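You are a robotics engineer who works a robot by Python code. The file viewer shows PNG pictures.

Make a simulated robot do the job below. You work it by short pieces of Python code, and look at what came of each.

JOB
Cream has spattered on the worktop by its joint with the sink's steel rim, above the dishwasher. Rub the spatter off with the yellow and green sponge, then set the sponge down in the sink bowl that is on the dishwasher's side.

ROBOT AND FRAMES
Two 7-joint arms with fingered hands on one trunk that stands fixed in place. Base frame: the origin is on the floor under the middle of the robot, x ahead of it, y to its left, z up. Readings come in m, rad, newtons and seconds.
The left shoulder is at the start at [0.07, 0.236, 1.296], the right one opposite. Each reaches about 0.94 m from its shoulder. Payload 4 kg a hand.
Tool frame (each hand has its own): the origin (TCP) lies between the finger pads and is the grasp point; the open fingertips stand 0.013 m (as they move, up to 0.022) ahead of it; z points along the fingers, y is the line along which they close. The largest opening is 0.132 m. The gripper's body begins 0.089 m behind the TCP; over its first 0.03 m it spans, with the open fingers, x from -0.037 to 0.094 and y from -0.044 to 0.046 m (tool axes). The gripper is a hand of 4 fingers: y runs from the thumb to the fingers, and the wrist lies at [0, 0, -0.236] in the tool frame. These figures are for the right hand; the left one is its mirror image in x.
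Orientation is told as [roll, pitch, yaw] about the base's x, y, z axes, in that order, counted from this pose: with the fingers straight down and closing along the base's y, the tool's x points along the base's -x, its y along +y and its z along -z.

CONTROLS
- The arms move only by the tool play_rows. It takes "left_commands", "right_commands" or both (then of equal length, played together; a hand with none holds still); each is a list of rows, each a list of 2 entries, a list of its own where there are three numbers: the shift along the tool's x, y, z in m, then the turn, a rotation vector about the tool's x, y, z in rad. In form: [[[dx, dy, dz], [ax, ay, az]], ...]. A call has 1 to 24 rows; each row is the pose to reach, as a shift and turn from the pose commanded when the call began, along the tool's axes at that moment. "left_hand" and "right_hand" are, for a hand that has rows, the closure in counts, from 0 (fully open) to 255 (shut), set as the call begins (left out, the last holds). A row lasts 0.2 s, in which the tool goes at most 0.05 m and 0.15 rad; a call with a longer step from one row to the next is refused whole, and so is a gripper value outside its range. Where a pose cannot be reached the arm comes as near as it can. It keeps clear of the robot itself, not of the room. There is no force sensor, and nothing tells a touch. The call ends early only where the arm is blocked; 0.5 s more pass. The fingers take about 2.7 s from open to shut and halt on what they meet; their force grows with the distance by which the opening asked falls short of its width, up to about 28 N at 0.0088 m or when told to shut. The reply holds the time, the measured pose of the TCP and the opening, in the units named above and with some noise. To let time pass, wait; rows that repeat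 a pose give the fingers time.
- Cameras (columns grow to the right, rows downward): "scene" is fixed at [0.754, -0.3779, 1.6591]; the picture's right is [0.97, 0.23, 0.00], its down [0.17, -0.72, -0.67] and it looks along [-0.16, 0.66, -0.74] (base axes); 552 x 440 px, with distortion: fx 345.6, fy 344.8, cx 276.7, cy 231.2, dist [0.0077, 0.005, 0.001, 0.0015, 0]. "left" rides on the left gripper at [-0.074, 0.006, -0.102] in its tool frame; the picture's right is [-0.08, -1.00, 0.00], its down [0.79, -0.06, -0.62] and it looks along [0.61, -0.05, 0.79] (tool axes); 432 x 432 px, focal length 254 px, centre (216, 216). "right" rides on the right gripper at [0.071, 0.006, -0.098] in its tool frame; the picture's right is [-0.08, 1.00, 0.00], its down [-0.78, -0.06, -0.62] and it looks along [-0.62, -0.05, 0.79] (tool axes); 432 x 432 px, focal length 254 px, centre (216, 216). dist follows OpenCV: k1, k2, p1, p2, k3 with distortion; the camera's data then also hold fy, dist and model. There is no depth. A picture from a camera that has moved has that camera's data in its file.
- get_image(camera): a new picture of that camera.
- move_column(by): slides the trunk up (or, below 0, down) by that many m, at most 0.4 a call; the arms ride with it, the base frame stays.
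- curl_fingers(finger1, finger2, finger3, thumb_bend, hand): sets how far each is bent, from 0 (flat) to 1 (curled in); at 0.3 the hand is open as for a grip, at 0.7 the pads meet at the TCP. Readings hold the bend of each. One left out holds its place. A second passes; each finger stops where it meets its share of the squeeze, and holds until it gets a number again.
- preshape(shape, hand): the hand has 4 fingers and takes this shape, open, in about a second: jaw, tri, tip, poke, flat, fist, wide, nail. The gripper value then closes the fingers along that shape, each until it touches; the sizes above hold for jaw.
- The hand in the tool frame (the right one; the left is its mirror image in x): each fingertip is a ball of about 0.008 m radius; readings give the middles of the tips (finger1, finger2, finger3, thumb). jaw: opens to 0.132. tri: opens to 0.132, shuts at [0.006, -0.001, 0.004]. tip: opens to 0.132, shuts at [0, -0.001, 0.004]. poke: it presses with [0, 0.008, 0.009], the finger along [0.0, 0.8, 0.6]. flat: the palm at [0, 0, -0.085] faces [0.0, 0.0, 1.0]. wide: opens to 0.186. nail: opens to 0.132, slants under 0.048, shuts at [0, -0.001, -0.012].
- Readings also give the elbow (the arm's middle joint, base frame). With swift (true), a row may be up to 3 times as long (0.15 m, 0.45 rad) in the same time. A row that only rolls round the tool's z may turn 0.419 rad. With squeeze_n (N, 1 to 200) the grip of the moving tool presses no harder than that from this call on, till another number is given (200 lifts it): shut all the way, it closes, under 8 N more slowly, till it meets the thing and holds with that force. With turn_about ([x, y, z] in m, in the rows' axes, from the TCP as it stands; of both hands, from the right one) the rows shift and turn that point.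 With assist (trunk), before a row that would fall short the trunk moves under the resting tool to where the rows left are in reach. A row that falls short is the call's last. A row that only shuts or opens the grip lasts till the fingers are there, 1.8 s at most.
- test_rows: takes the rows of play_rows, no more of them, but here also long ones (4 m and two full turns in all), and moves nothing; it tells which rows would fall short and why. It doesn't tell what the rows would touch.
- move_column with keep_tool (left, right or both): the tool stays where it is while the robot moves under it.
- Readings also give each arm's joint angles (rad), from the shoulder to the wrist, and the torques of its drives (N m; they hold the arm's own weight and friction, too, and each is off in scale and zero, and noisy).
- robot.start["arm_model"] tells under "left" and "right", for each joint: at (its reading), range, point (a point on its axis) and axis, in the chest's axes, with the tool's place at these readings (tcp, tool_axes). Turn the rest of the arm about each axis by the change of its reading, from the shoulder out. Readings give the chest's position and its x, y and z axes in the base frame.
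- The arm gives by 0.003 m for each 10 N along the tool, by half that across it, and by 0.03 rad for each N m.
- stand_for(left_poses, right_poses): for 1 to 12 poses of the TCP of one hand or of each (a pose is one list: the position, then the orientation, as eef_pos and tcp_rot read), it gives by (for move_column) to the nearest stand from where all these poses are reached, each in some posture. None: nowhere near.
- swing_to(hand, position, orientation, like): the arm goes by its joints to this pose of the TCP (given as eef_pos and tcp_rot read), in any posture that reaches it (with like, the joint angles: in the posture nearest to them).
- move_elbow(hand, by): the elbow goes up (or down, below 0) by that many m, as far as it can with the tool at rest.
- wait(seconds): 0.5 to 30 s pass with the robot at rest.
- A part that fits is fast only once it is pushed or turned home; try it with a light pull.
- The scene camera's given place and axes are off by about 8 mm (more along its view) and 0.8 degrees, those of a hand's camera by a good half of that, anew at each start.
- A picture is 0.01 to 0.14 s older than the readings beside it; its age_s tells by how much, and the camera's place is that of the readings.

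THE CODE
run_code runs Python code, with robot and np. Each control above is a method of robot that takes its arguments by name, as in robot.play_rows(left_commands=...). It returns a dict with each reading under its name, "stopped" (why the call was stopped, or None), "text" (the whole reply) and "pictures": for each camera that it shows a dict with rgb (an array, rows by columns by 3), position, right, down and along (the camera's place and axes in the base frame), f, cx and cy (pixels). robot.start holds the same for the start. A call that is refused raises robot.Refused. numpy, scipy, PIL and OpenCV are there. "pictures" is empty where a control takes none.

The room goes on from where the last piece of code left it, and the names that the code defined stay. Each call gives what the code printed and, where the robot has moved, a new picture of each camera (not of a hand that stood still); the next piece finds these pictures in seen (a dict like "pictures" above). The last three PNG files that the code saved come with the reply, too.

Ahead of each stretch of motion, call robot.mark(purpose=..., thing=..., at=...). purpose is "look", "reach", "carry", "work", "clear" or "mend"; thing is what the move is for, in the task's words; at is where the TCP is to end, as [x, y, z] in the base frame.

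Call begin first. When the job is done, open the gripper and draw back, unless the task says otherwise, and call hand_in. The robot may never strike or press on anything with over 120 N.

Request:
begin()

```text
The code runs in /workdir/runs/start0.
time: 0.0
left_eef_pos: [0.2023, 0.6339, 1.1086]
left_tcp_rot: [0.0, 0.002, -0.001]
left_gripper_width: 0.1319
left_shape: jaw
left_bend: [0.3, 0.3, 0.3, 0.3]
left_fingertips: [[-0.0228, 0.0737, 0.0053], [-0.0003, 0.0744, 0.0048], [0.0227, 0.0738, 0.0051], [-0.0003, -0.077, 0.0038]]
left_joint angles: [2.763, 0.318, 1.77, 2.044, 0.403, 0.67, -2.683]
left_joint torques: [7.4, -11.7, -3.81, -5.39, 0.25, -0.19, -0.07]
left_elbow: [0.1945, 0.3743, 1.5912]
right_eef_pos: [0.5503, 0.0953, 1.0884]
right_tcp_rot: [-0.002, 0.001, 0.0]
right_gripper_width: 0.1318
right_shape: jaw
right_bend: [0.3, 0.3, 0.3, 0.3]
right_fingertips: [[0.0229, 0.0739, 0.0047], [-0.0005, 0.0742, 0.005], [-0.0226, 0.074, 0.0051], [0.0002, -0.0752, 0.0037]]
right_joint angles: [2.066, -0.19, -2.023, 1.192, -1.236, 0.649, 1.381]
right_joint torques: [17.43, 4.44, 6.2, -4.03, 0.03, -0.01, 0.16]
right_elbow: [0.3748, -0.1425, 1.4411]
trunk travel left (down, up): [-0.775, 0.165]
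chest position: [0.0045, 0.0032, 1.2951]
chest axes: [[1.0, 0.0, -0.0029], [0.0, 1.0, -0.0022], [0.0029, 0.0022, 1.0]]
at 0 s; pictures: scene, right, left
```

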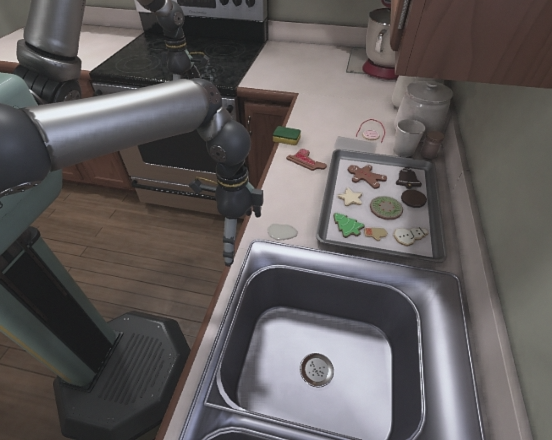

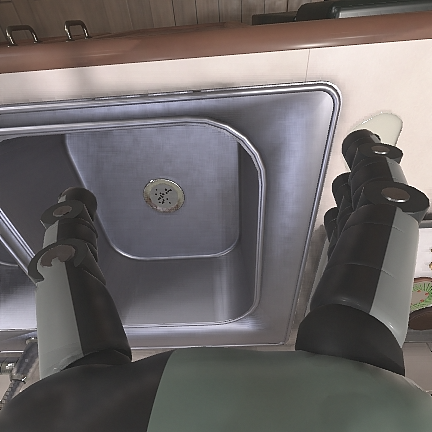

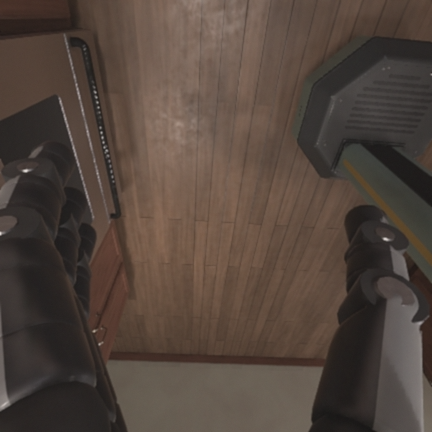

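```python
from PIL import Image
import cv2
S=robot.start
print(S.keys())
for k,p in S['pictures'].items():
    print(k,{a:(b if a!='rgb' else b.shape) for a,b in p.items()})
print(S['arm_model'])
def save(rgb,name,box=None,sc=3):
    im=Image.fromarray(np.asarray(rgb).astype(np.uint8))
    if box: im=im.crop(box)
    im=im.resize((int(im.width*sc),int(im.height*sc)),Image.BICUBIC); im.save(name)
save(S['pictures']['scene']['rgb'],'a.png',(220,90,460,290),5)
save(S['pictures']['scene']['rgb'],'b.png',None,2.2)
save(S['pictures']['right']['rgb'],'c.png',None,2.4)
```

```text
dict_keys(['stopped', 'text', 'time', 'left_eef_pos', 'left_tcp_rot', 'left_gripper_width', 'left_shape', 'left_bend', 'left_fingertips', 'left_joint angles', 'left_joint torques', 'left_elbow', 'right_eef_pos', 'right_tcp_rot', 'right_gripper_width', 'right_shape', 'right_bend', 'right_fingertips', 'right_joint angles', 'right_joint torques', 'right_elbow', 'trunk travel left (down, up)', 'chest position', 'chest axes', 'pictures', 'arm_model'])
scene {'position': array([ 0.754 , -0.3779,  1.6591]), 'right': array([0.9732, 0.2301, 0.    ]), 'down': array([ 0.1699, -0.7186, -0.6743]), 'along': array([-0.1551,  0.6562, -0.7385]), 'f': 345.6, 'cx': 276.7, 'cy': 231.2, 'fy': 344.8, 'dist': array([0.0077, 0.005 , 0.001 , 0.0015, 0.    ]), 'model': 'radial', 'age_s': 0.023, 'rgb': (440, 552, 3)}
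right {'position': array([0.4802, 0.1039, 1.1859]), 'right': array([ 0.0768,  0.997 , -0.0026]), 'down': array([ 0.7863, -0.059 ,  0.615 ]), 'along': array([ 0.613 , -0.0493, -0.7885]), 'f': 254.2, 'cx': 216.0, 'cy': 216.0, 'age_s': 0.032, 'rgb': (432, 432, 3)}
left {'position': array([0.2776, 0.6407, 1.2109]), 'right': array([ 0.0767, -0.9971,  0.0036]), 'down': array([-0.7842, -0.0581,  0.6178]), 'along': array([-0.6158, -0.0502, -0.7864]), 'f': 254.2, 'cx': 216.0, 'cy': 216.0, 'age_s': 0.037, 'rgb': (432, 432, 3)}
{'left': {'at': [2.76198, 0.31713, 1.76976, 2.04378, 0.40352, 0.67073, -2.68327], 'range': [[-1.15192, 2.96706], [-0.40143, 2.56563], [-2.56563, 2.56563], [0.03491, 2.51327], [-1.46608, 1.46608], [-2.00713, 2.00713], [-3.00197, 3.00197]], 'point': [[0.0662, 0.1594, 0.0008], [0.0662, 0.2326, 0.001], [0.1027, 0.2649, 0.0931], [0.1899, 0.3696, 0.297], [0.1739, 0.5845, 0.1153], [0.1957, 0.6284, 0.054], [0.196, 0.6286, -0.001]], 'axis': [[0.0, -1.0, -0.0022], [-0.9299, -0.0008, 0.3678], [-0.3494, -0.3099, -0.8842], [-0.9342, 0.1872, 0.3036], [-0.3436, -0.7005, -0.6255], [-0.8968, 0.4425, -0.003], [-0.0048, -0.0031, 1.0]], 'slides': [False, False, False, False, False, False, False], 'tcp': [0.1969, 0.6292, -0.1823], 'tool_axes': [[-1.0, 0.0001, -0.0048], [0.0001, 1.0, 0.0031], [0.0048, 0.0031, -1.0]]}, 'right': {'at': [2.06577, -0.18937, -2.02353, 1.19241, -1.23639, 0.64856, 1.38038], 'range': [[-1.15192, 2.96706], [-0.40143, 2.56563], [-2.56563, 2.56563], [0.03491, 2.51327], [-1.46608, 1.46608], [-2.00713, 2.00713], [-3.00197, 3.00197]], 'point': [[0.0662, -0.1651, 0.0001], [0.0662, -0.2384, -0.0001], [0.1562, -0.2189, 0.0489], [0.3679, -0.1456, 0.1485], [0.4973, 0.0992, 0.0955], [0.5442, 0.0904, 0.0332], [0.5444, 0.0906, -0.0218]], 'axis': [[0.0, -1.0, -0.0022],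 [0.4775, 0.0019, -0.8786], [0.8629, 0.1872, 0.4694], [-0.5018, 0.428, 0.7517], [0.7796, -0.1527, 0.6073], [0.1893, 0.9819, 0.0039], [0.0048, 0.003, -1.0]], 'slides': [False, False, False, False, False, False, False], 'tcp': [0.5453, 0.0911, -0.2032], 'tool_axes': [[-1.0, 0.0, -0.0048], [0.0, 1.0, 0.003], [0.0048, 0.003, -1.0]]}}
at 0 s; pictures: a.png, b.png, c.png
```

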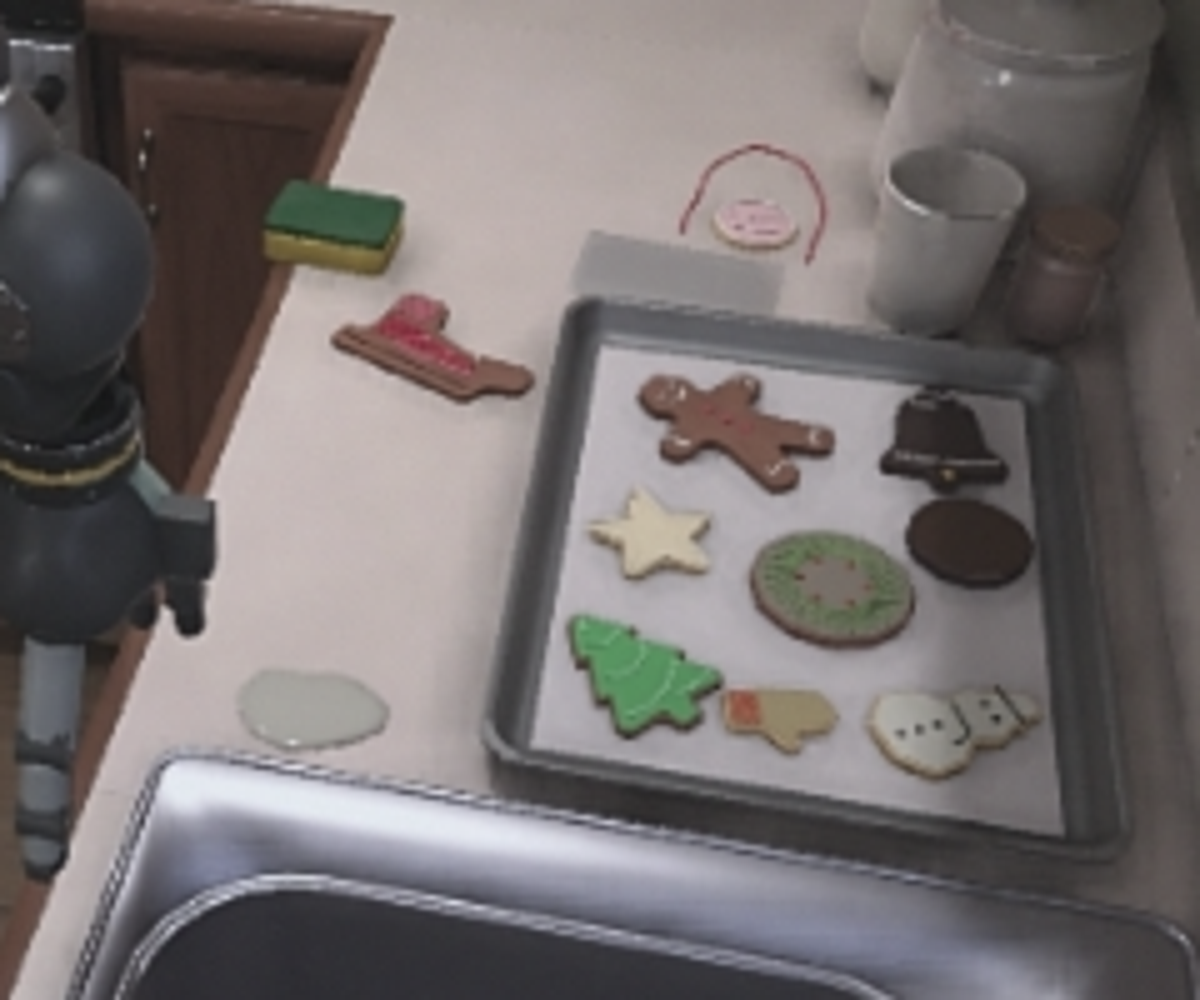

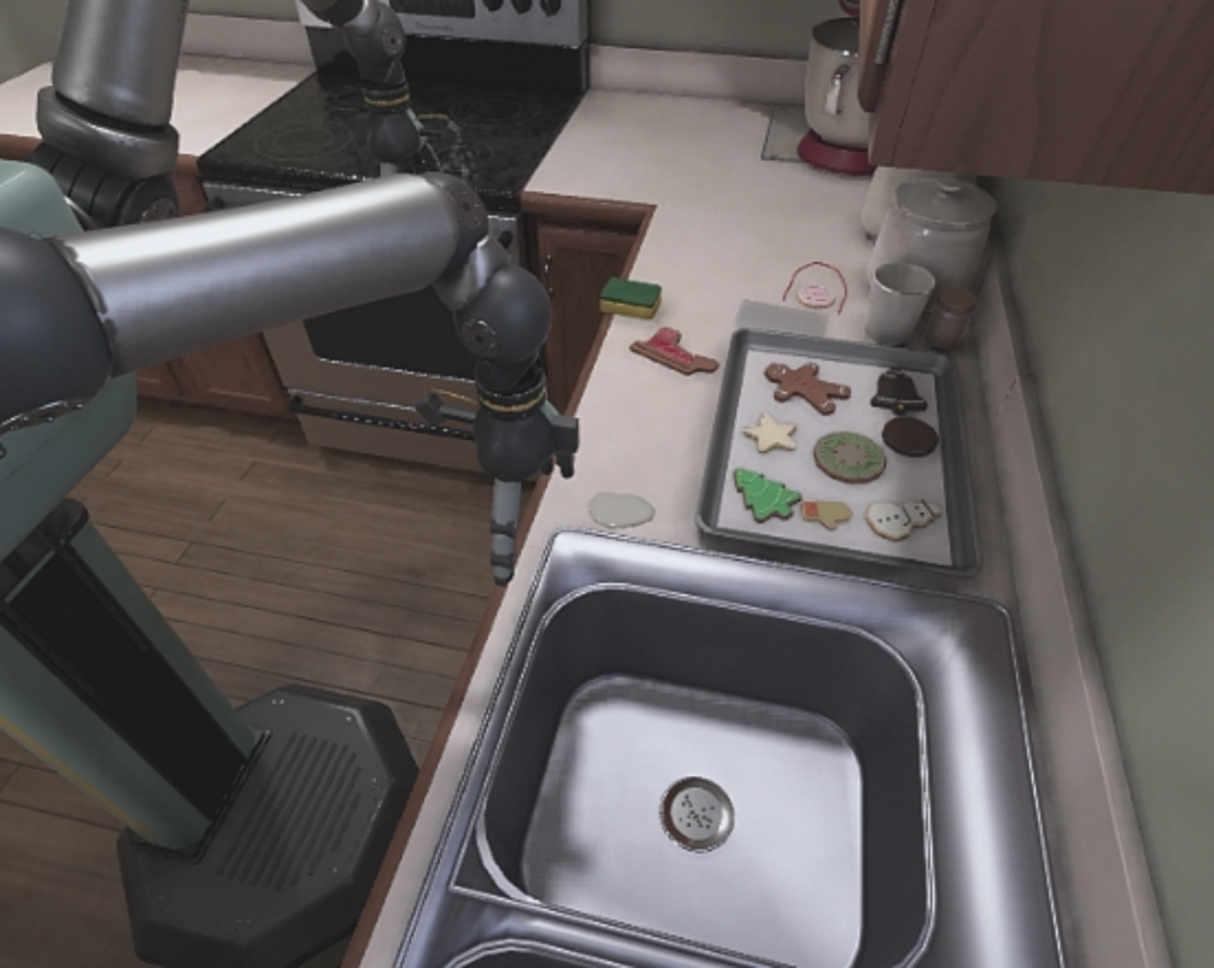

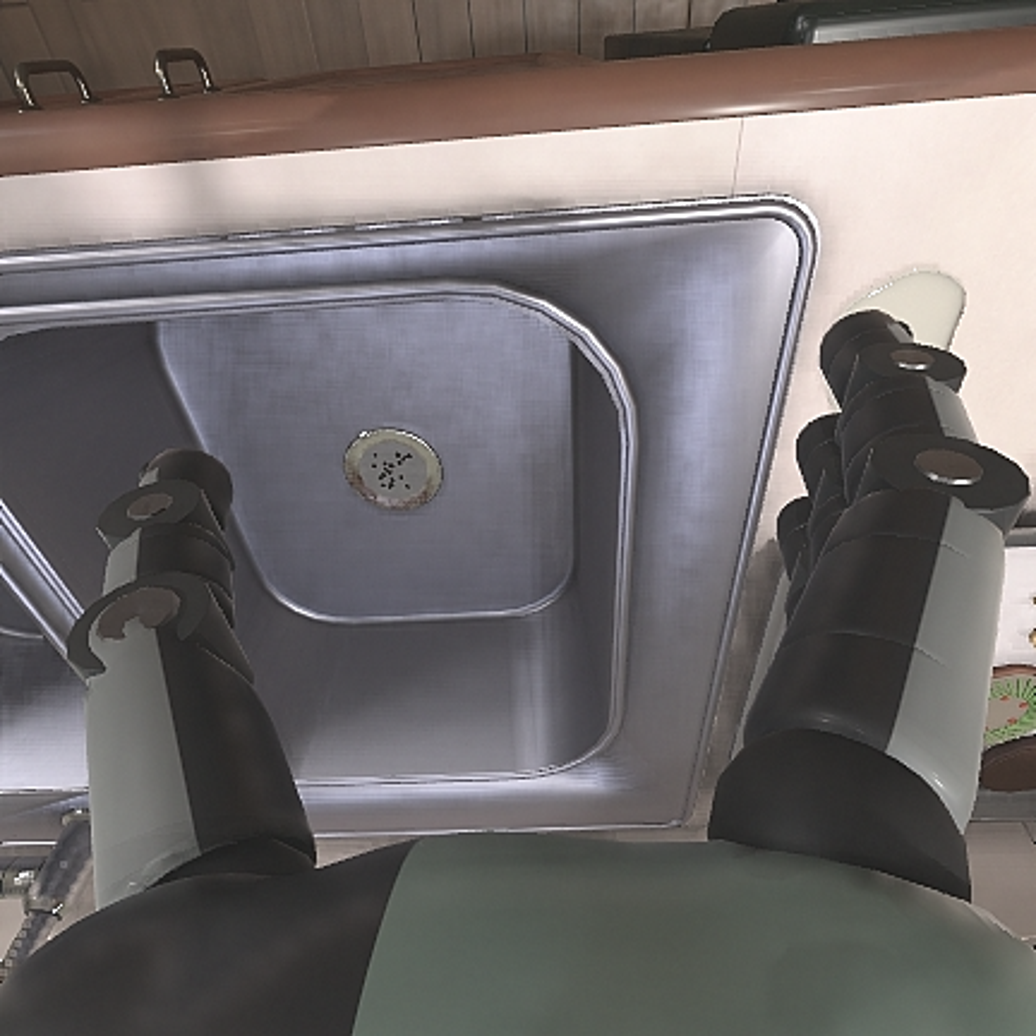

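```python
def ray(p,u,v):
    if 'dist' in p:
        K=np.array([[p['f'],0,p['cx']],[0,p['fy'],p['cy']],[0,0,1]])
        x,y=cv2.undistortPoints(np.array([[[u,v]]],float),K,np.array(p['dist'])).ravel()
    else:
        x,y=(u-p['cx'])/p['f'],(v-p['cy'])/p['f']
    d=np.array(p['right'])*x+np.array(p['down'])*y+np.array(p['along'])
    return np.array(p['position']),d/np.linalg.norm(d)
def onz(p,u,v,z):
    o,d=ray(p,u,v); return o+d*(z-o[2])/d[2]
def tri(*obs):
    A=np.zeros((3,3));b=np.zeros(3);R=[]
    for p,u,v in obs:
        o,d=ray(p,u,v);M=np.eye(3)-np.outer(d,d);A+=M;b+=M@o;R.append((o,M))
    x=np.linalg.solve(A,b)
    return x,[round(float(np.linalg.norm(M@(x-o))),4) for o,M in R]
def proj(p,X):
    X=np.array(X)-p['position'];x,y,z=X@p['right'],X@p['down'],X@p['along']
    if 'dist' in p:
        K=np.array([[p['f'],0,p['cx']],[0,p['fy'],p['cy']],[0,0,1]])
        return cv2.projectPoints(np.array([[x,y,z]]),np.zeros(3),np.zeros(3),K,np.array(p['dist']))[0].ravel()
    return np.array([p['cx']+p['f']*x/z,p['cy']+p['f']*y/z])
np.set_printoptions(precision=4,suppress=True)
sc0=S['pictures']['scene'];r0=S['pictures']['right']
print('drain',tri((sc0,697/2.2-.5,814/2.2-.5),(r0,393/2.4-.5,469/2.4-.5)))
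print('rim corner',tri((sc0,220+165/5-.5,90+757/5-.5),(r0,808/2.4-.5,205/2.4-.5)))
print('far corner',tri((sc0,1005/2.2-.5,605/2.2-.5),(r0,690/2.4-.5,824/2.4-.5)))
save(r0['rgb'],'a.png',(290,0,432,160),6)
save(sc0['rgb'],'b.png',(225,205,325,285),10)
save(sc0['rgb'],'c.png',(260,110,340,180),12)
```

```text
drain (array([ 0.7695, -0.0245,  0.7414]), [0.0085, 0.0085])
rim corner (array([0.5407, 0.2141, 0.9284]), [0.0057, 0.0057])
far corner (array([1.0837, 0.2295, 0.9116]), [0.0121, 0.0121])
at 0 s; pictures: a.png, b.png, c.png
```

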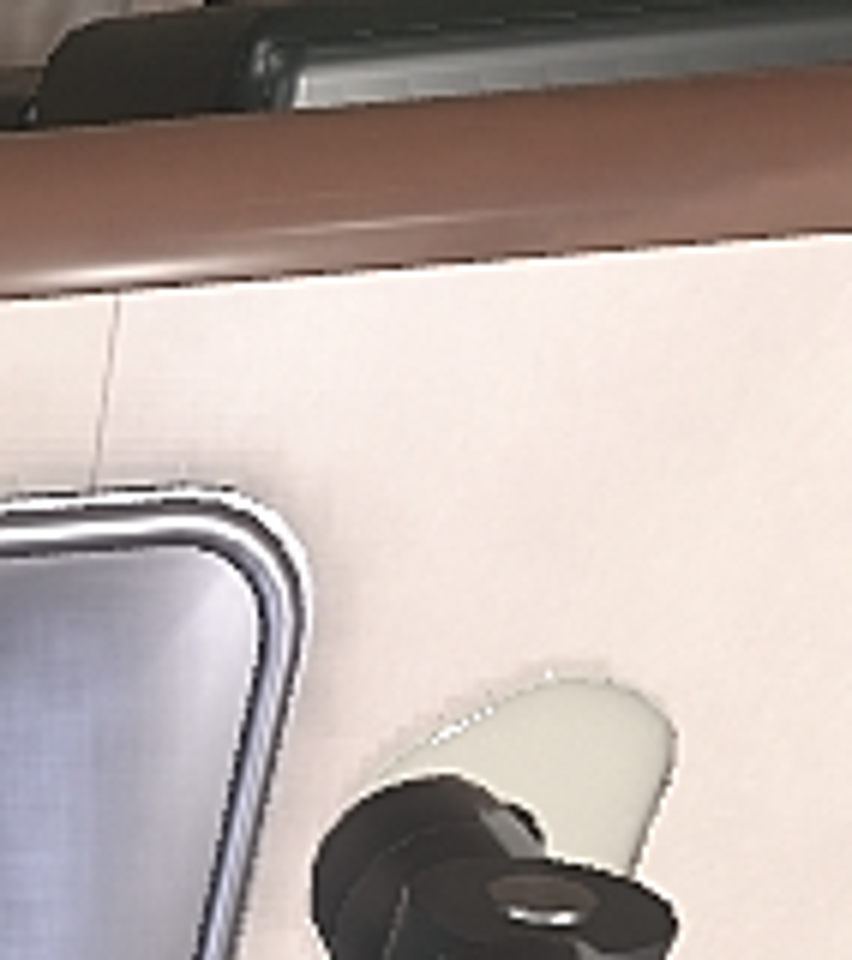

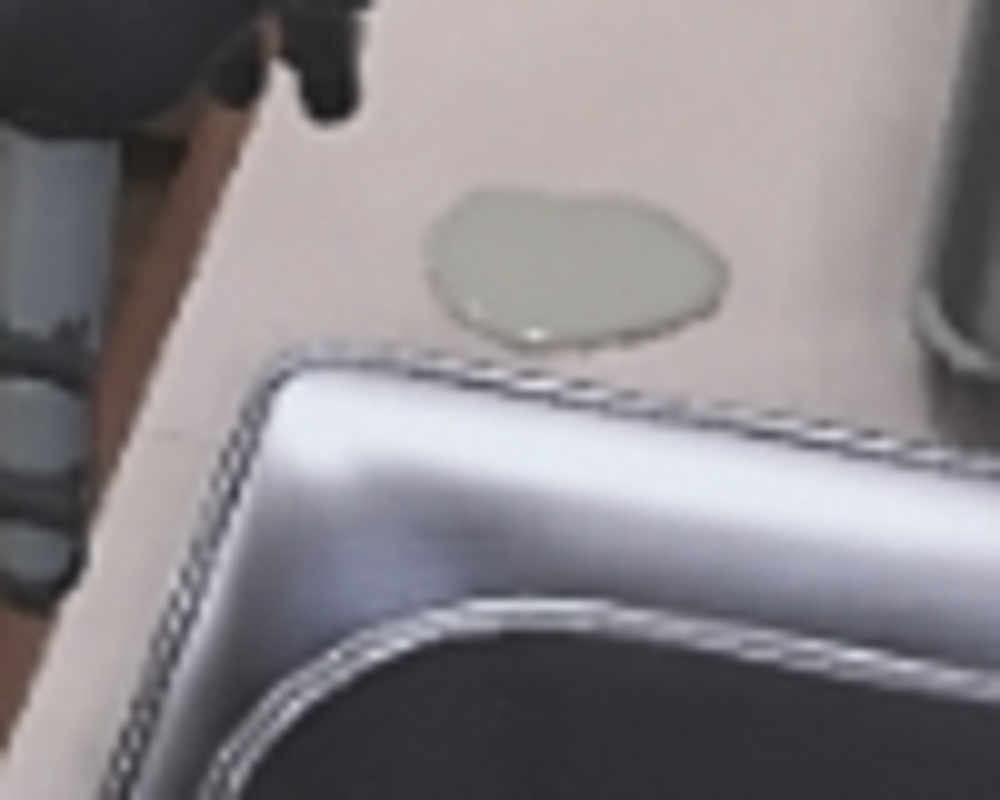

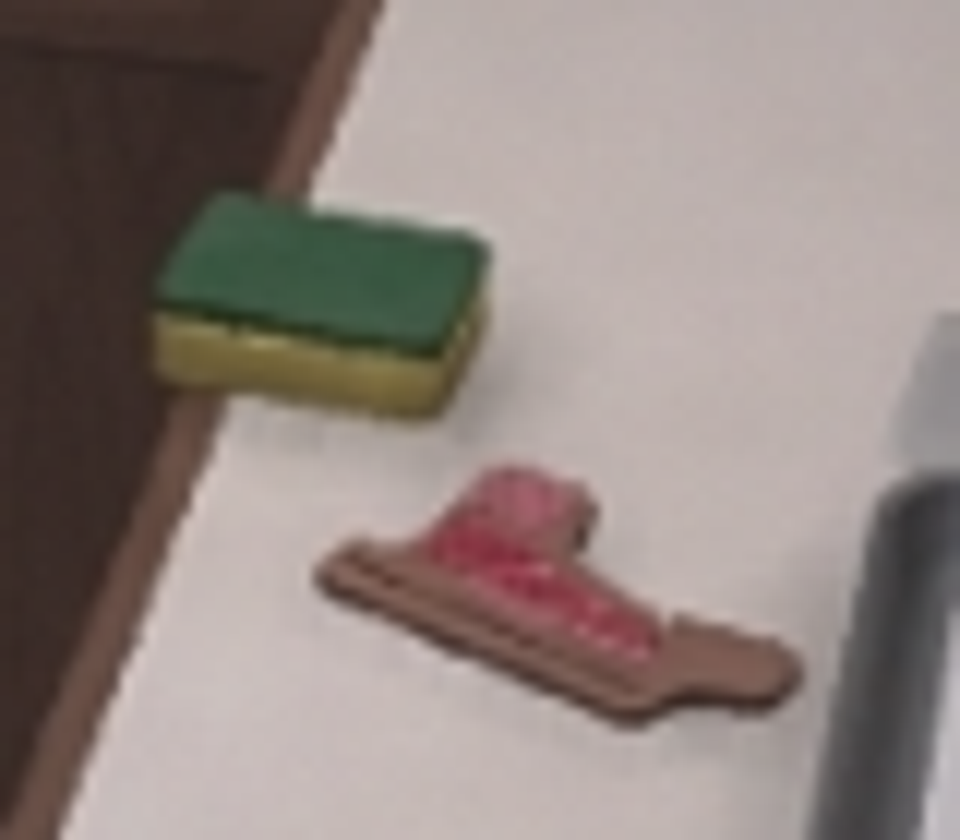

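```python
for z in (0.905,0.92):
  print('z',z)
  f=lambda x,y,dz=0:onz(sc0,260+x/12-.5,110+y/12-.5,z+dz)
  print('sponge top',[f(*q,0.03) for q in [(222,190),(495,235),(437,355),(152,305)]])
  print('sponge bottom',[f(*q) for q in [(157,385),(432,422)]])
  print('cookie',[f(*q) for q in [(315,575),(520,470),(805,680),(640,725)]])
  print('edge',f(385,0),f(60,838))
  g=lambda x,y,dz=0:onz(sc0,225+x/10-.5,205+y/10-.5,z+dz)
  print('spatter',[g(*q) for q in [(425,260),(480,188),(630,198),(728,270),(650,335),(535,352),(460,320)]])
  print('rim',[g(*q,0.005) for q in [(320,345),(1000,455),(110,780)]], 'edge',g(270,70),g(5,750),'seam',g(140,432),g(215,440))
  print('tray',g(915,310,0.02),g(968,10,0.02))
  h=lambda x,y,dz=0:onz(r0,290+x/6-.5,y/6-.5,z+dz)
  print('R: seam',h(119,292),h(94,490),'edge',h(0,300),h(850,235),'spatter',h(380,778),h(570,678),h(678,745),h(635,865),'rim',h(312,600,0.003),h(235,955,.003))
print(robot.stand_for(right_poses=[[0.54,0.6,0.94,0,0,0],[0.6,0.27,0.94,0,0,0],[0.75,0.0,0.77,0,0,0]]))
print(robot.stand_for(left_poses=[[0.54,0.6,0.94,0,0,0],[0.6,0.27,0.94,0,0,0],[0.75,0.0,0.77,0,0,0]]))
```

```text
z 0.905
sponge top [array([0.4764, 0.818 , 0.935 ]), array([0.5687, 0.8114, 0.935 ]), array([0.564 , 0.7386, 0.935 ]), array([0.4705, 0.7459, 0.935 ])]
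sponge bottom [array([0.4715, 0.7472, 0.905 ]), array([0.562 , 0.7468, 0.905 ])]
cookie [array([0.5433, 0.6577, 0.905 ]), array([0.5942, 0.727 , 0.905 ]), array([0.6962, 0.6396, 0.905 ]), array([0.6521, 0.6069, 0.905 ])]
edge [0.4928 1.0077 0.905 ] [0.4994 0.5173 0.905 ]
spatter [array([0.567 , 0.2883, 0.905 ]), array([0.5758, 0.3207, 0.905 ]), array([0.6208, 0.3271, 0.905 ]), array([0.6551, 0.305 , 0.905 ]), array([0.6379, 0.2746, 0.905 ]), array([0.6069, 0.2606, 0.905 ]), array([0.5829, 0.2676, 0.905 ])]
rim [array([0.5471, 0.2447, 0.91  ]), array([0.743 , 0.2491, 0.91  ]), array([0.5344, 0.0882, 0.91  ])] edge [0.5    0.3552 0.905 ] [0.5033 0.0939 0.905 ] seam [0.5049 0.2056 0.905 ] [0.5265 0.2076 0.905 ]
tray [0.7123 0.284  0.925 ] [0.7089 0.4108 0.925 ]
R: seam [0.5089 0.1875 0.905 ] [0.5363 0.1874 0.905 ] edge [0.5085 0.1693 0.905 ] [0.51   0.2964 0.905 ] spatter [0.5886 0.2465 0.905 ] [0.573  0.2755 0.905 ] [0.5865 0.2989 0.905 ] [0.6092 0.2991 0.905 ] rim [0.5555 0.2258 0.908 ] [0.6208 0.2254 0.908 ]
z 0.92
sponge top [array([0.4821, 0.7932, 0.95  ]), array([0.5726, 0.7868, 0.95  ]), array([0.5679, 0.7155, 0.95  ]), array([0.4763, 0.7227, 0.95  ])]
sponge bottom [array([0.4771, 0.7248, 0.92  ]), array([0.5659, 0.7245, 0.92  ])]
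cookie [array([0.5475, 0.6371, 0.92  ]), array([0.5974, 0.7051, 0.92  ]), array([0.6974, 0.6194, 0.92  ]), array([0.6541, 0.5873, 0.92  ])]
edge [0.498  0.9801 0.92  ] [0.5045 0.4995 0.92  ]
spatter [array([0.5707, 0.275 , 0.92  ]), array([0.5794, 0.3068, 0.92  ]), array([0.6234, 0.313 , 0.92  ]), array([0.657 , 0.2914, 0.92  ]), array([0.6402, 0.2617, 0.92  ]), array([0.6099, 0.2479, 0.92  ]), array([0.5863, 0.2548, 0.92  ])]
rim [array([0.5513, 0.2323, 0.925 ]), array([0.7432, 0.2365, 0.925 ]), array([0.5388, 0.0789, 0.925 ])] edge [0.505  0.3406 0.92  ] [0.5083 0.0846 0.92  ] seam [0.5099 0.194  0.92  ] [0.531 0.196 0.92 ]
tray [0.7132 0.2704 0.94  ] [0.7099 0.3947 0.94  ]
R: seam [0.5073 0.183  0.92  ] [0.5333 0.183  0.92  ] edge [0.507  0.1658 0.92  ] [0.5084 0.2861 0.92  ] spatter [0.5828 0.2389 0.92  ] [0.568  0.2663 0.92  ] [0.5808 0.2884 0.92  ] [0.6023 0.2887 0.92  ] rim [0.5515 0.2192 0.923 ] [0.6132 0.2188 0.923 ]
{'stopped': None, 'text': 'by: None', 'by': None, 'pictures': {}}
{'stopped': None, 'text': 'by: None', 'by': None, 'pictures': {}}
at 0 s; pictures: scene
```

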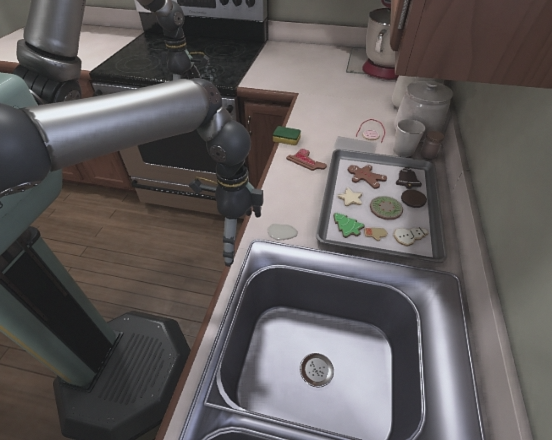

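```python
for P in ([[0.525,0.75,0.94,0,0,0]],[[0.6,0.27,0.94,0,0,0]],[[0.525,0.75,0.94,0,0,0],[0.6,0.27,0.94,0,0,0],[0.66,0.27,0.94,0,0,0]],
          [[0.68,0.08,0.77,0,0,0]],[[0.66,0.08,0.77,0,-0.2,0]],[[0.66,0.08,0.77,0,0,-0.7]],[[0.66,0.08,0.77,0,0,-1.57]],[[0.7,0.05,0.77,0,0,0]],[[0.75,0.0,0.77,0,0,0]],[[0.75,0.0,0.77,0,-.3,0]]):
    print(P,robot.stand_for(left_poses=P)['text'])
# bowl outline
for nm,pts,z in (('bowl top',[(600,590),(540,640),(485,820),(520,900),(900,640),(925,720),(930,930)],0.915),('bowl floor',[(600,680),(560,730),(525,860),(820,722),(860,780),(860,940)],0.74)):
    print(nm,[onz(sc0,x/2.2,y/2.2,z) for x,y in pts])
for nm,pts,z in (('bowl top',[(480,288),(625,400),(620,720),(540,775),(20,325),(310,780)],0.915),('bowl floor',[(570,350),(572,580),(520,614),(330,620),(260,575),(160,340)],0.74)):
    print(nm,[onz(r0,x/2.4,y/2.4,z) for x,y in pts])
```

```text
[[0.525, 0.75, 0.94, 0, 0, 0]] by: None
[[0.6, 0.27, 0.94, 0, 0, 0]] by: 0.0
[[0.525, 0.75, 0.94, 0, 0, 0], [0.6, 0.27, 0.94, 0, 0, 0], [0.66, 0.27, 0.94, 0, 0, 0]] by: None
[[0.68, 0.08, 0.77, 0, 0, 0]] by: None
[[0.66, 0.08, 0.77, 0, -0.2, 0]] by: -0.1
[[0.66, 0.08, 0.77, 0, 0, -0.7]] by: None
[[0.66, 0.08, 0.77, 0, 0, -1.57]] by: None
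[[0.7, 0.05, 0.77, 0, 0, 0]] by: None
[[0.75, 0.0, 0.77, 0, 0, 0]] by: None
[[0.75, 0.0, 0.77, 0, -0.3, 0]] by: None
bowl top [array([0.6181, 0.1512, 0.915 ]), array([0.5681, 0.0667, 0.915 ]), array([ 0.5751, -0.1399,  0.915 ]), array([ 0.6296, -0.1996,  0.915 ]), array([0.9678, 0.1619, 0.915 ]), array([0.9911, 0.0661, 0.915 ]), array([ 0.986 , -0.1389,  0.915 ])]
bowl floor [array([0.6219, 0.1292, 0.74  ]), array([0.5888, 0.0468, 0.74  ]), array([ 0.593 , -0.1161,  0.74  ]), array([0.9145, 0.1358, 0.74  ]), array([0.9657, 0.0691, 0.74  ]), array([ 0.9674, -0.1103,  0.74  ])]
bowl top [array([0.5628, 0.0801, 0.915 ]), array([0.6215, 0.1446, 0.915 ]), array([0.8898, 0.1489, 0.915 ]), array([0.964 , 0.0841, 0.915 ]), array([ 0.5633, -0.1294,  0.915 ]), array([ 0.9579, -0.1108,  0.915 ])]
bowl floor [array([0.6674, 0.1278, 0.74  ]), array([0.9092, 0.1237, 0.74  ]), array([0.9546, 0.0679, 0.74  ]), array([ 0.9488, -0.1349,  0.74  ]), array([ 0.8791, -0.1874,  0.74  ]), array([ 0.6361, -0.181 ,  0.74  ])]
at 0 s; pictures: scene
```

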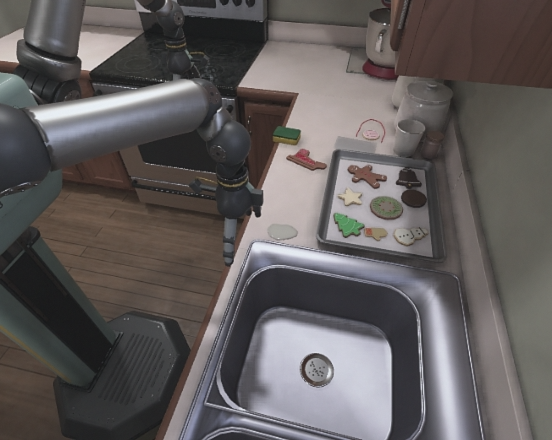

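```python
from scipy.spatial.transform import Rotation as Ro, Slerp
R0=np.diag([-1.,1,-1])
def Rof(rpy): return Ro.from_euler('xyz',rpy).as_matrix()@R0
def rpyof(R): return Ro.from_matrix(R@R0.T).as_euler('xyz')
cmd={h:(np.array(S[h+'_eef_pos'],float),Rof(S[h+'_tcp_rot'])) for h in('left','right')}
def rows_of(h,poses,base=None):
    p0,Rc=base or cmd[h]
    return [[(Rc.T@(np.array(p)-p0)).tolist(),Ro.from_matrix(Rc.T@R).as_rotvec().tolist()] for p,R in poses]
for pit in (-0.15,-0.2,-0.25,-0.3,-0.35):
    P=[[0.525,0.76,0.94,0,pit,-0.07],[0.50,0.76,1.03,0,pit,-0.07],[0.55,0.27,0.94,0,pit,0],[0.66,0.27,0.94,0,pit,0]]
    print(pit,robot.stand_for(left_poses=P)['text'],[robot.stand_for(left_poses=[[x,y,0.76,0,pit,yw]])['text'] for x,y,yw in((0.68,0.04,0),(0.70,0.04,0),(0.72,0.04,0),(0.70,0.02,0),(0.70,0.04,-0.3))])
for pit in (-0.2,-0.3):
    ps=[([0.50,0.755,1.05],Rof([0,pit,-0.07])),([0.525,0.755,0.94],Rof([0,pit,-0.07])),([0.525,0.73,1.0],Rof([0,pit,-0.07])),([0.6,0.28,1.0],Rof([0,pit,0])),([0.65,0.27,0.94],Rof([0,pit,0])),([0.55,0.27,0.94],Rof([0,pit,0])),([0.68,0.05,1.0],Rof([0,pit,0])),([0.69,0.05,0.76],Rof([0,pit,0]))]
    print(robot.test_rows(left_commands=rows_of('left',ps))['text'])
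```

```text
-0.15 by: None ['by: -0.5', 'by: None', 'by: None', 'by: None', 'by: None']
-0.2 by: -0.1 ['by: -0.5', 'by: -0.5', 'by: -0.1', 'by: None', 'by: -0.5']
-0.25 by: 0.0 ['by: -0.5', 'by: -0.5', 'by: None', 'by: None', 'by: -0.5']
-0.3 by: 0.0 ['by: -0.5', 'by: -0.5', 'by: -0.5', 'by: -0.5', 'by: -0.5']
-0.35 by: 0.0 ['by: -0.5', 'by: -0.5', 'by: -0.5', 'by: -0.5', 'by: -0.5']
left hand would fall short: row 4, 6, 7, 8 (row 4: the arm would meet the robot's body; short by 0.067 m and 0.0 rad; another posture of the arm reaches the last pose; with assist the robot looks for a place from which the rows are in reach)
left fingertips at the last pose, as now bent (base frame): [[0.715, 0.123, 0.762], [0.692, 0.123, 0.758], [0.67, 0.123, 0.753], [0.692, -0.027, 0.759]]
left hand would fall short: row 4, 5, 6, 7, 8 (row 4: the arm would meet the robot's body; short by 0.023 m and 0.0 rad; another posture of the arm reaches the last pose; with assist the robot looks for a place from which the rows are in reach)
left fingertips at the last pose, as now bent (base frame): [[0.715, 0.123, 0.765], [0.693, 0.123, 0.758], [0.671, 0.123, 0.751], [0.692, -0.027, 0.759]]
at 0 s; pictures: scene
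```

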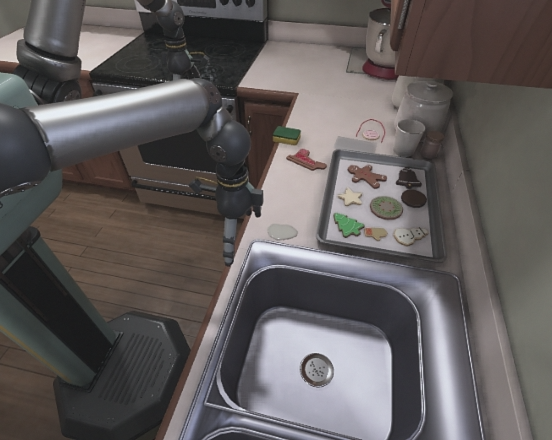

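```python
def ease(n):
    t=np.arange(1,n+1)/n
    # trapezoid speed profile
    a=0.25; v=1/(1-a)
    return np.where(t<a,v*t*t/(2*a),np.where(t>1-a,1-v*(1-t)**2/(2*a),v*(t-a/2)))
def line(h,p,R,n,base=None):
    p0,Rc=base or cmd[h]; rv=Ro.from_matrix(Rc.T@R).as_rotvec()
    return [(p0+(np.array(p)-p0)*s,Rc@Ro.from_rotvec(rv*s).as_matrix()) for s in ease(n)]
LOG=[]
def show(r,h='left'):
    print('t',r['time'],'stopped',r['stopped'])
    for k in('eef_pos','tcp_rot','gripper_width','fingertips','joint angles','joint torques','elbow'): print(' ',k,r[h+'_'+k])
    print('  cmd',cmd[h][0],rpyof(cmd[h][1]),'chest',r['chest position'])
def play(L=None,Rr=None,**kw):
    a={}
    if L: a['left_commands']=rows_of('left',L)
    if Rr: a['right_commands']=rows_of('right',Rr)
    r=robot.play_rows(**a,**kw)
    if L: cmd['left']=(np.array(L[-1][0]),L[-1][1])
    if Rr: cmd['right']=(np.array(Rr[-1][0]),Rr[-1][1])
    LOG.append(r); return r
PIT=-0.25
L=line('left',[0.488,0.75,1.06],Rof([0,PIT,-0.06]),14)
Rr=line('right',[0.36,-0.33,1.10],Rof([0,0,0]),14)
print(robot.test_rows(left_commands=rows_of('left',L),right_commands=rows_of('right',Rr))['text'])
print(max(np.linalg.norm(Rr[i+1][0]-Rr[i][0]) for i in range(13)))
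```

```text
every row is in reach
left fingertips at the last pose, as now bent (base frame): [[0.516, 0.822, 1.063], [0.493, 0.823, 1.057], [0.471, 0.824, 1.051], [0.484, 0.673, 1.058]]
right fingertips at the last pose, as now bent (base frame): [[0.337, -0.257, 1.095], [0.36, -0.257, 1.095], [0.383, -0.257, 1.095], [0.36, -0.406, 1.096]]
0.04438838482624701
at 0 s; pictures: scene
```

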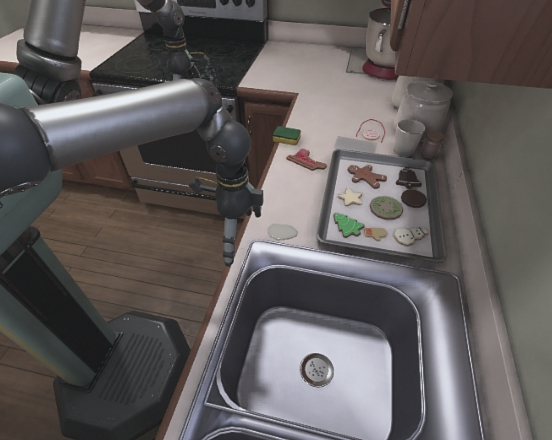

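```python
robot.mark(purpose="reach",thing="yellow and green sponge",at=[0.488,0.75,1.06])
r1=play(L,Rr,left_hand=50)
show(r1);show(r1,'right')
```

```text
t 4.1 stopped None
  eef_pos [0.4872, 0.7484, 1.0613]
  tcp_rot [0.0, -0.251, -0.054]
  gripper_width 0.1045
  fingertips [[-0.0225, 0.061, 0.0057], [-0.0002, 0.0616, 0.005], [0.0227, 0.0609, 0.0053], [0.0001, -0.0629, 0.0041]]
  joint angles [2.367, 0.757, 2.335, 1.093, 0.586, 0.815, -2.176]
  joint torques [15.56, -13.75, -1.65, -6.97, 0.58, -0.48, -0.08]
  elbow [0.25, 0.4894, 1.449]
  cmd [0.488 0.75  1.06 ] [ 0.   -0.25 -0.06] chest [0.0046, 0.0001, 1.2933]
t 4.1 stopped None
  eef_pos [0.3593, -0.3306, 1.101]
  tcp_rot [0.001, 0.002, -0.002]
  gripper_width 0.1318
  fingertips [[0.0229, 0.0739, 0.0047], [-0.0005, 0.0742, 0.005], [-0.0226, 0.074, 0.0051], [0.0002, -0.0752, 0.0037]]
  joint angles [2.642, 1.169, -2.347, 2.393, -1.471, 0.421, 1.091]
  joint torques [6.87, -10.99, 7.13, -1.89, 0.16, 0.0, 0.19]
  elbow [0.1654, -0.5478, 1.4191]
  cmd [ 0.36 -0.33  1.1 ] [0. 0. 0.] chest [0.0046, 0.0001, 1.2933]
at 4 s; pictures: scene, right, left
```

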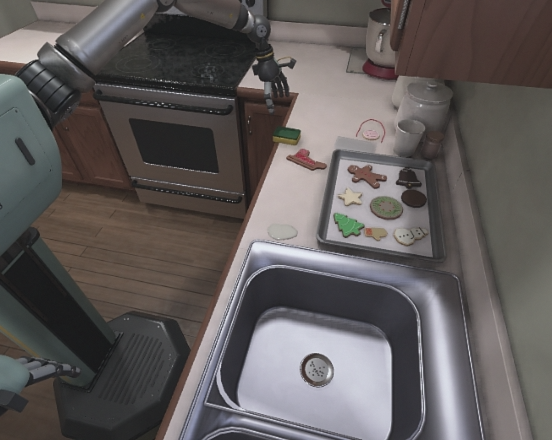

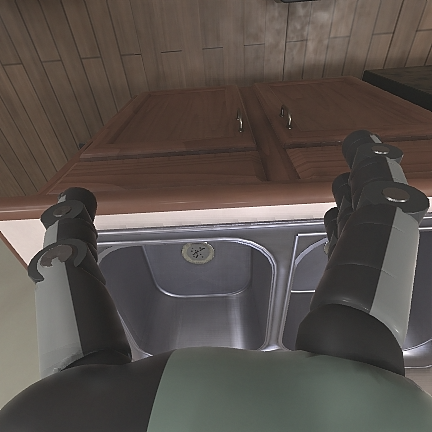

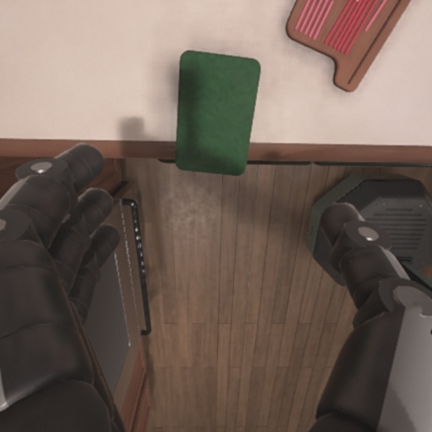

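```python
l1=seen['left'];r1p=seen['right'];sc1=seen['scene']
print({a:b for a,b in l1.items() if a!='rgb'})
save(l1['rgb'],'a.png',(140,0,432,200),4)
save(sc1['rgb'],'b.png',(240,50,340,180),8)
save(r1p['rgb'],'c.png',None,2.4)
```

```text
{'position': array([0.5341, 0.7508, 1.18  ]), 'right': array([ 0.0191, -0.9996,  0.0178]), 'down': array([-0.9161, -0.0103,  0.4007]), 'along': array([-0.4004, -0.024 , -0.9161]), 'f': 254.2, 'cx': 216.0, 'cy': 216.0, 'age_s': 0.016}
at 4 s; pictures: a.png, b.png, c.png
```

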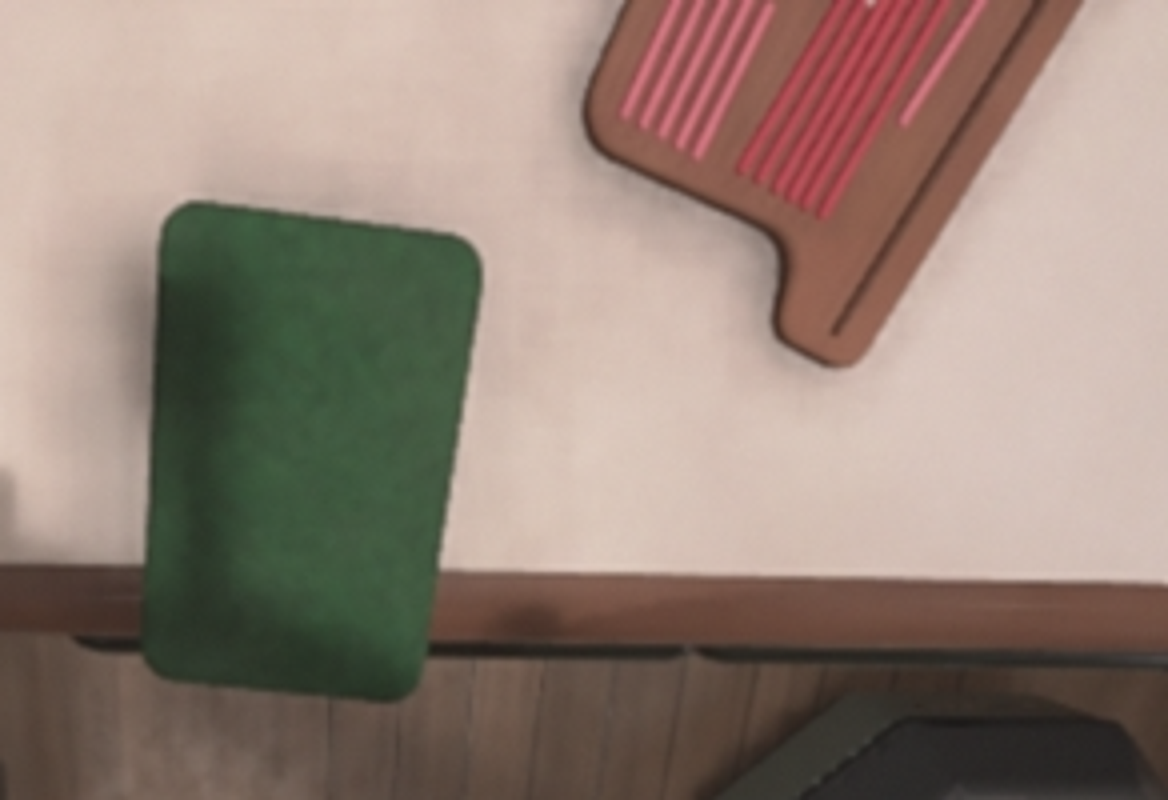

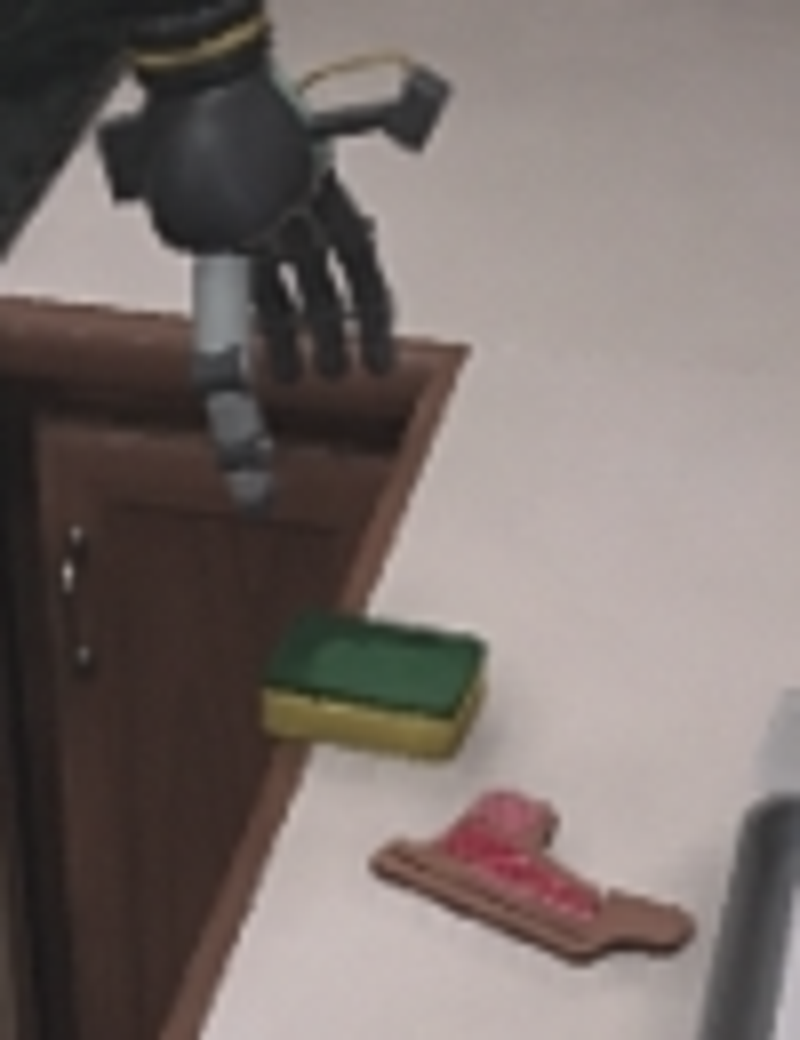

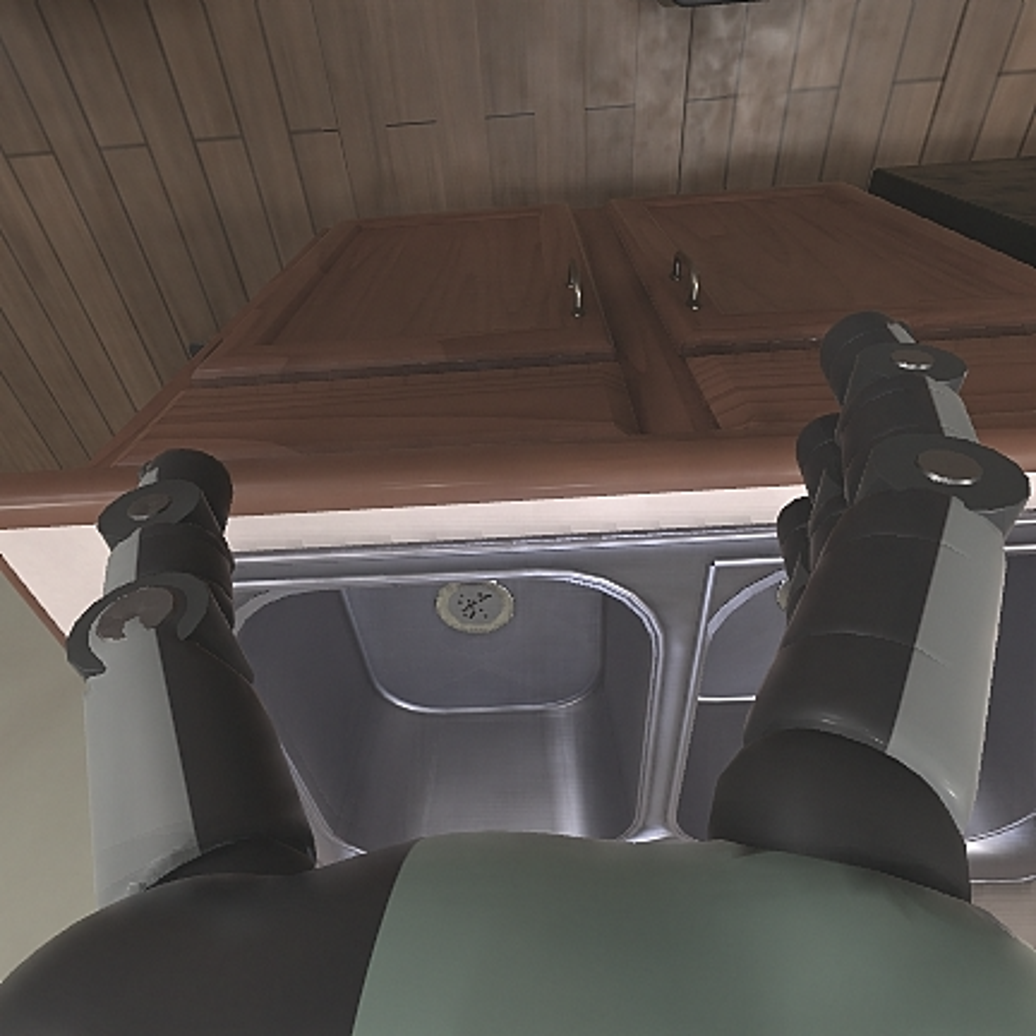

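```python
from scipy.optimize import least_squares
from scipy.ndimage import map_coordinates
def edge_pts(p,us,vguess,w=5):
    g=np.asarray(p['rgb']).astype(float)[:,:,1];out=[]
    for u in us:
        v0=int(round(vguess(u)));c=g[v0-w:v0+w+1,u-1:u+2].mean(1)
        a,b=c[:2].mean(),c[-2:].mean();m=(a+b)/2
        d=np.abs(np.diff(c));i=d.argmax();lo=max(i-1,0);hi=min(i+2,len(d))
        out.append((u,v0-w+.5+(d[lo:hi]*np.arange(lo,hi)).sum()/d[lo:hi].sum()))
    return out
E0=edge_pts(r0,range(10,430,40),lambda u:73-u*0.079)
E1=edge_pts(r1p,[8,20,32,110,150,200,250,300,325],lambda u:220.5-u*0.056)
E2=edge_pts(l1,[10,40,70,100,160,270,320,370,420],lambda u:138+u*0.018)
for z in(0.90,0.91,0.92,0.93):
    print(z)
    for p,E in((r0,E0),(r1p,E1),(l1,E2)): print('  ',np.array([onz(p,u,v,z)[0] for u,v in E]))
def tips(r,h):
    return np.array(r[h+'_eef_pos'])+np.array(r[h+'_fingertips'])@Rof(r[h+'_tcp_rot']).T
print('tips pred (in 8x crop)',[(proj(sc1,t)+.5-[240,50])*8 for t in tips(r1,'left')])
print('tips pred r start (2.2x)',[(proj(sc0,t)+.5)*2.2 for t in tips(S,'right')])
print('left cam tips',[proj(l1,t) for t in tips(r1,'left')])
print('right cam tips',[(proj(r0,t)+.5)*2.4 for t in tips(S,'right')])
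f=lambda x,y,z:onz(l1,140+x/4-.5,y/4-.5,z)
for z in (0.94,0.95):
    c=np.array([f(*q,z) for q in[(163,197),(487,238),(420,705),(140,680)]]);print(c,c.mean(0),np.linalg.norm(c-np.roll(c,1,0),axis=1))
print('cookie tip',tri((l1,140+838/4-.5,362/4-.5),(sc0,260+320/12-.5,110+572/12-.5)))
```

```text
0.9
   [0.5071 0.5077 0.5076 0.5078 0.5083 0.509  0.5091 0.5089 0.5093 0.5101
 0.5102]
   [0.5024 0.5034 0.5026 0.5049 0.5054 0.5064 0.5065 0.5067 0.5082]
   [0.4981 0.4981 0.4981 0.4981 0.4983 0.4983 0.4982 0.4982 0.4982]
0.91
   [0.5062 0.5068 0.5067 0.5069 0.5073 0.508  0.5081 0.5079 0.5083 0.509
 0.5092]
   [0.4952 0.4962 0.4954 0.4977 0.4981 0.499  0.4992 0.4994 0.5008]
   [0.4994 0.4993 0.4994 0.4994 0.4995 0.4996 0.4994 0.4994 0.4995]
0.92
   [0.5052 0.5058 0.5057 0.5059 0.5063 0.507  0.5071 0.5069 0.5073 0.508
 0.5081]
   [0.488  0.489  0.4882 0.4904 0.4908 0.4917 0.4918 0.4921 0.4934]
   [0.5007 0.5006 0.5007 0.5007 0.5008 0.5009 0.5007 0.5007 0.5008]
0.93
   [0.5043 0.5048 0.5047 0.5049 0.5053 0.506  0.5061 0.5059 0.5063 0.5069
 0.5071]
   [0.4809 0.4818 0.4811 0.4831 0.4836 0.4844 0.4845 0.4847 0.4861]
   [0.502  0.5019 0.502  0.502  0.5021 0.5022 0.502  0.502  0.5021]
tips pred (in 8x crop) [array([384.0709, 378.0113]), array([338.1969, 381.3027]), array([291.4213, 388.0732]), array([257.5365, 512.1577])]
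tips pred r start (2.2x) [array([522.0406, 469.4259]), array([542.9635, 472.9595]), array([562.7477, 476.5127]), array([496.5399, 580.2092])]
left cam tips [array([ 84.5102, 151.266 ]), array([ 93.412 , 193.2942]), array([103.8757, 227.3336]), array([334.0447, 209.8036])]
right cam tips [array([915.1684, 349.4554]), array([878.0526, 461.6572]), array([848.4901, 545.991 ]), array([144.2475, 508.8047])]
[[0.5746 0.7758 0.94  ]
 [0.569  0.7104 0.94  ]
 [0.4719 0.7178 0.94  ]
 [0.477  0.7849 0.94  ]] [0.5232 0.7472 0.94  ] [0.098  0.0657 0.0974 0.0673]
[[0.5729 0.7748 0.95  ]
 [0.5676 0.712  0.95  ]
 [0.4745 0.7192 0.95  ]
 [0.4794 0.7835 0.95  ]] [0.5236 0.7474 0.95  ] [0.0939 0.063  0.0933 0.0645]
cookie tip (array([0.5497, 0.6276, 0.9282]), [0.0011, 0.0011])
at 4 s; pictures: none, as the robot has not moved
```

```python
YAW=-0.078
robot.mark(purpose="reach",thing="yellow and green sponge",at=[0.511,0.749,0.985])
r2=play(line('left',[0.511,0.749,0.985],Rof([0,PIT,YAW]),4))
show(r2)
l2=r2['pictures']['left'];sc2=r2['pictures']['scene']
save(l2['rgb'],'a.png',None,2.5)
save(sc2['rgb'],'b.png',(240,70,340,180),9)
```

```text
t 5.4 stopped None
  eef_pos [0.5095, 0.7478, 0.9869]
  tcp_rot [-0.004, -0.247, -0.074]
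  gripper_width 0.1045
  fingertips [[-0.0225, 0.061, 0.0057], [-0.0002, 0.0616, 0.005], [0.0227, 0.0609, 0.0053], [0.0001, -0.0629, 0.0041]]
  joint angles [2.089, 0.819, 2.473, 0.934, 0.665, 0.74, -2.093]
  joint torques [17.0, -9.9, -1.94, -6.49, 0.45, -0.51, -0.15]
  elbow [0.2748, 0.5032, 1.3841]
  cmd [0.511 0.749 0.985] [-0.    -0.25  -0.078] chest [0.003, 0.0004, 1.2966]
Traceback (most recent call last):
  File "code10", line 6, in <module>
    l2=r2['pictures']['left'];sc2=r2['pictures']['scene']
       ~~~~~~~~~~~~~~^^^^^^^^
KeyError: 'left'
at 5 s; pictures: scene, left
```

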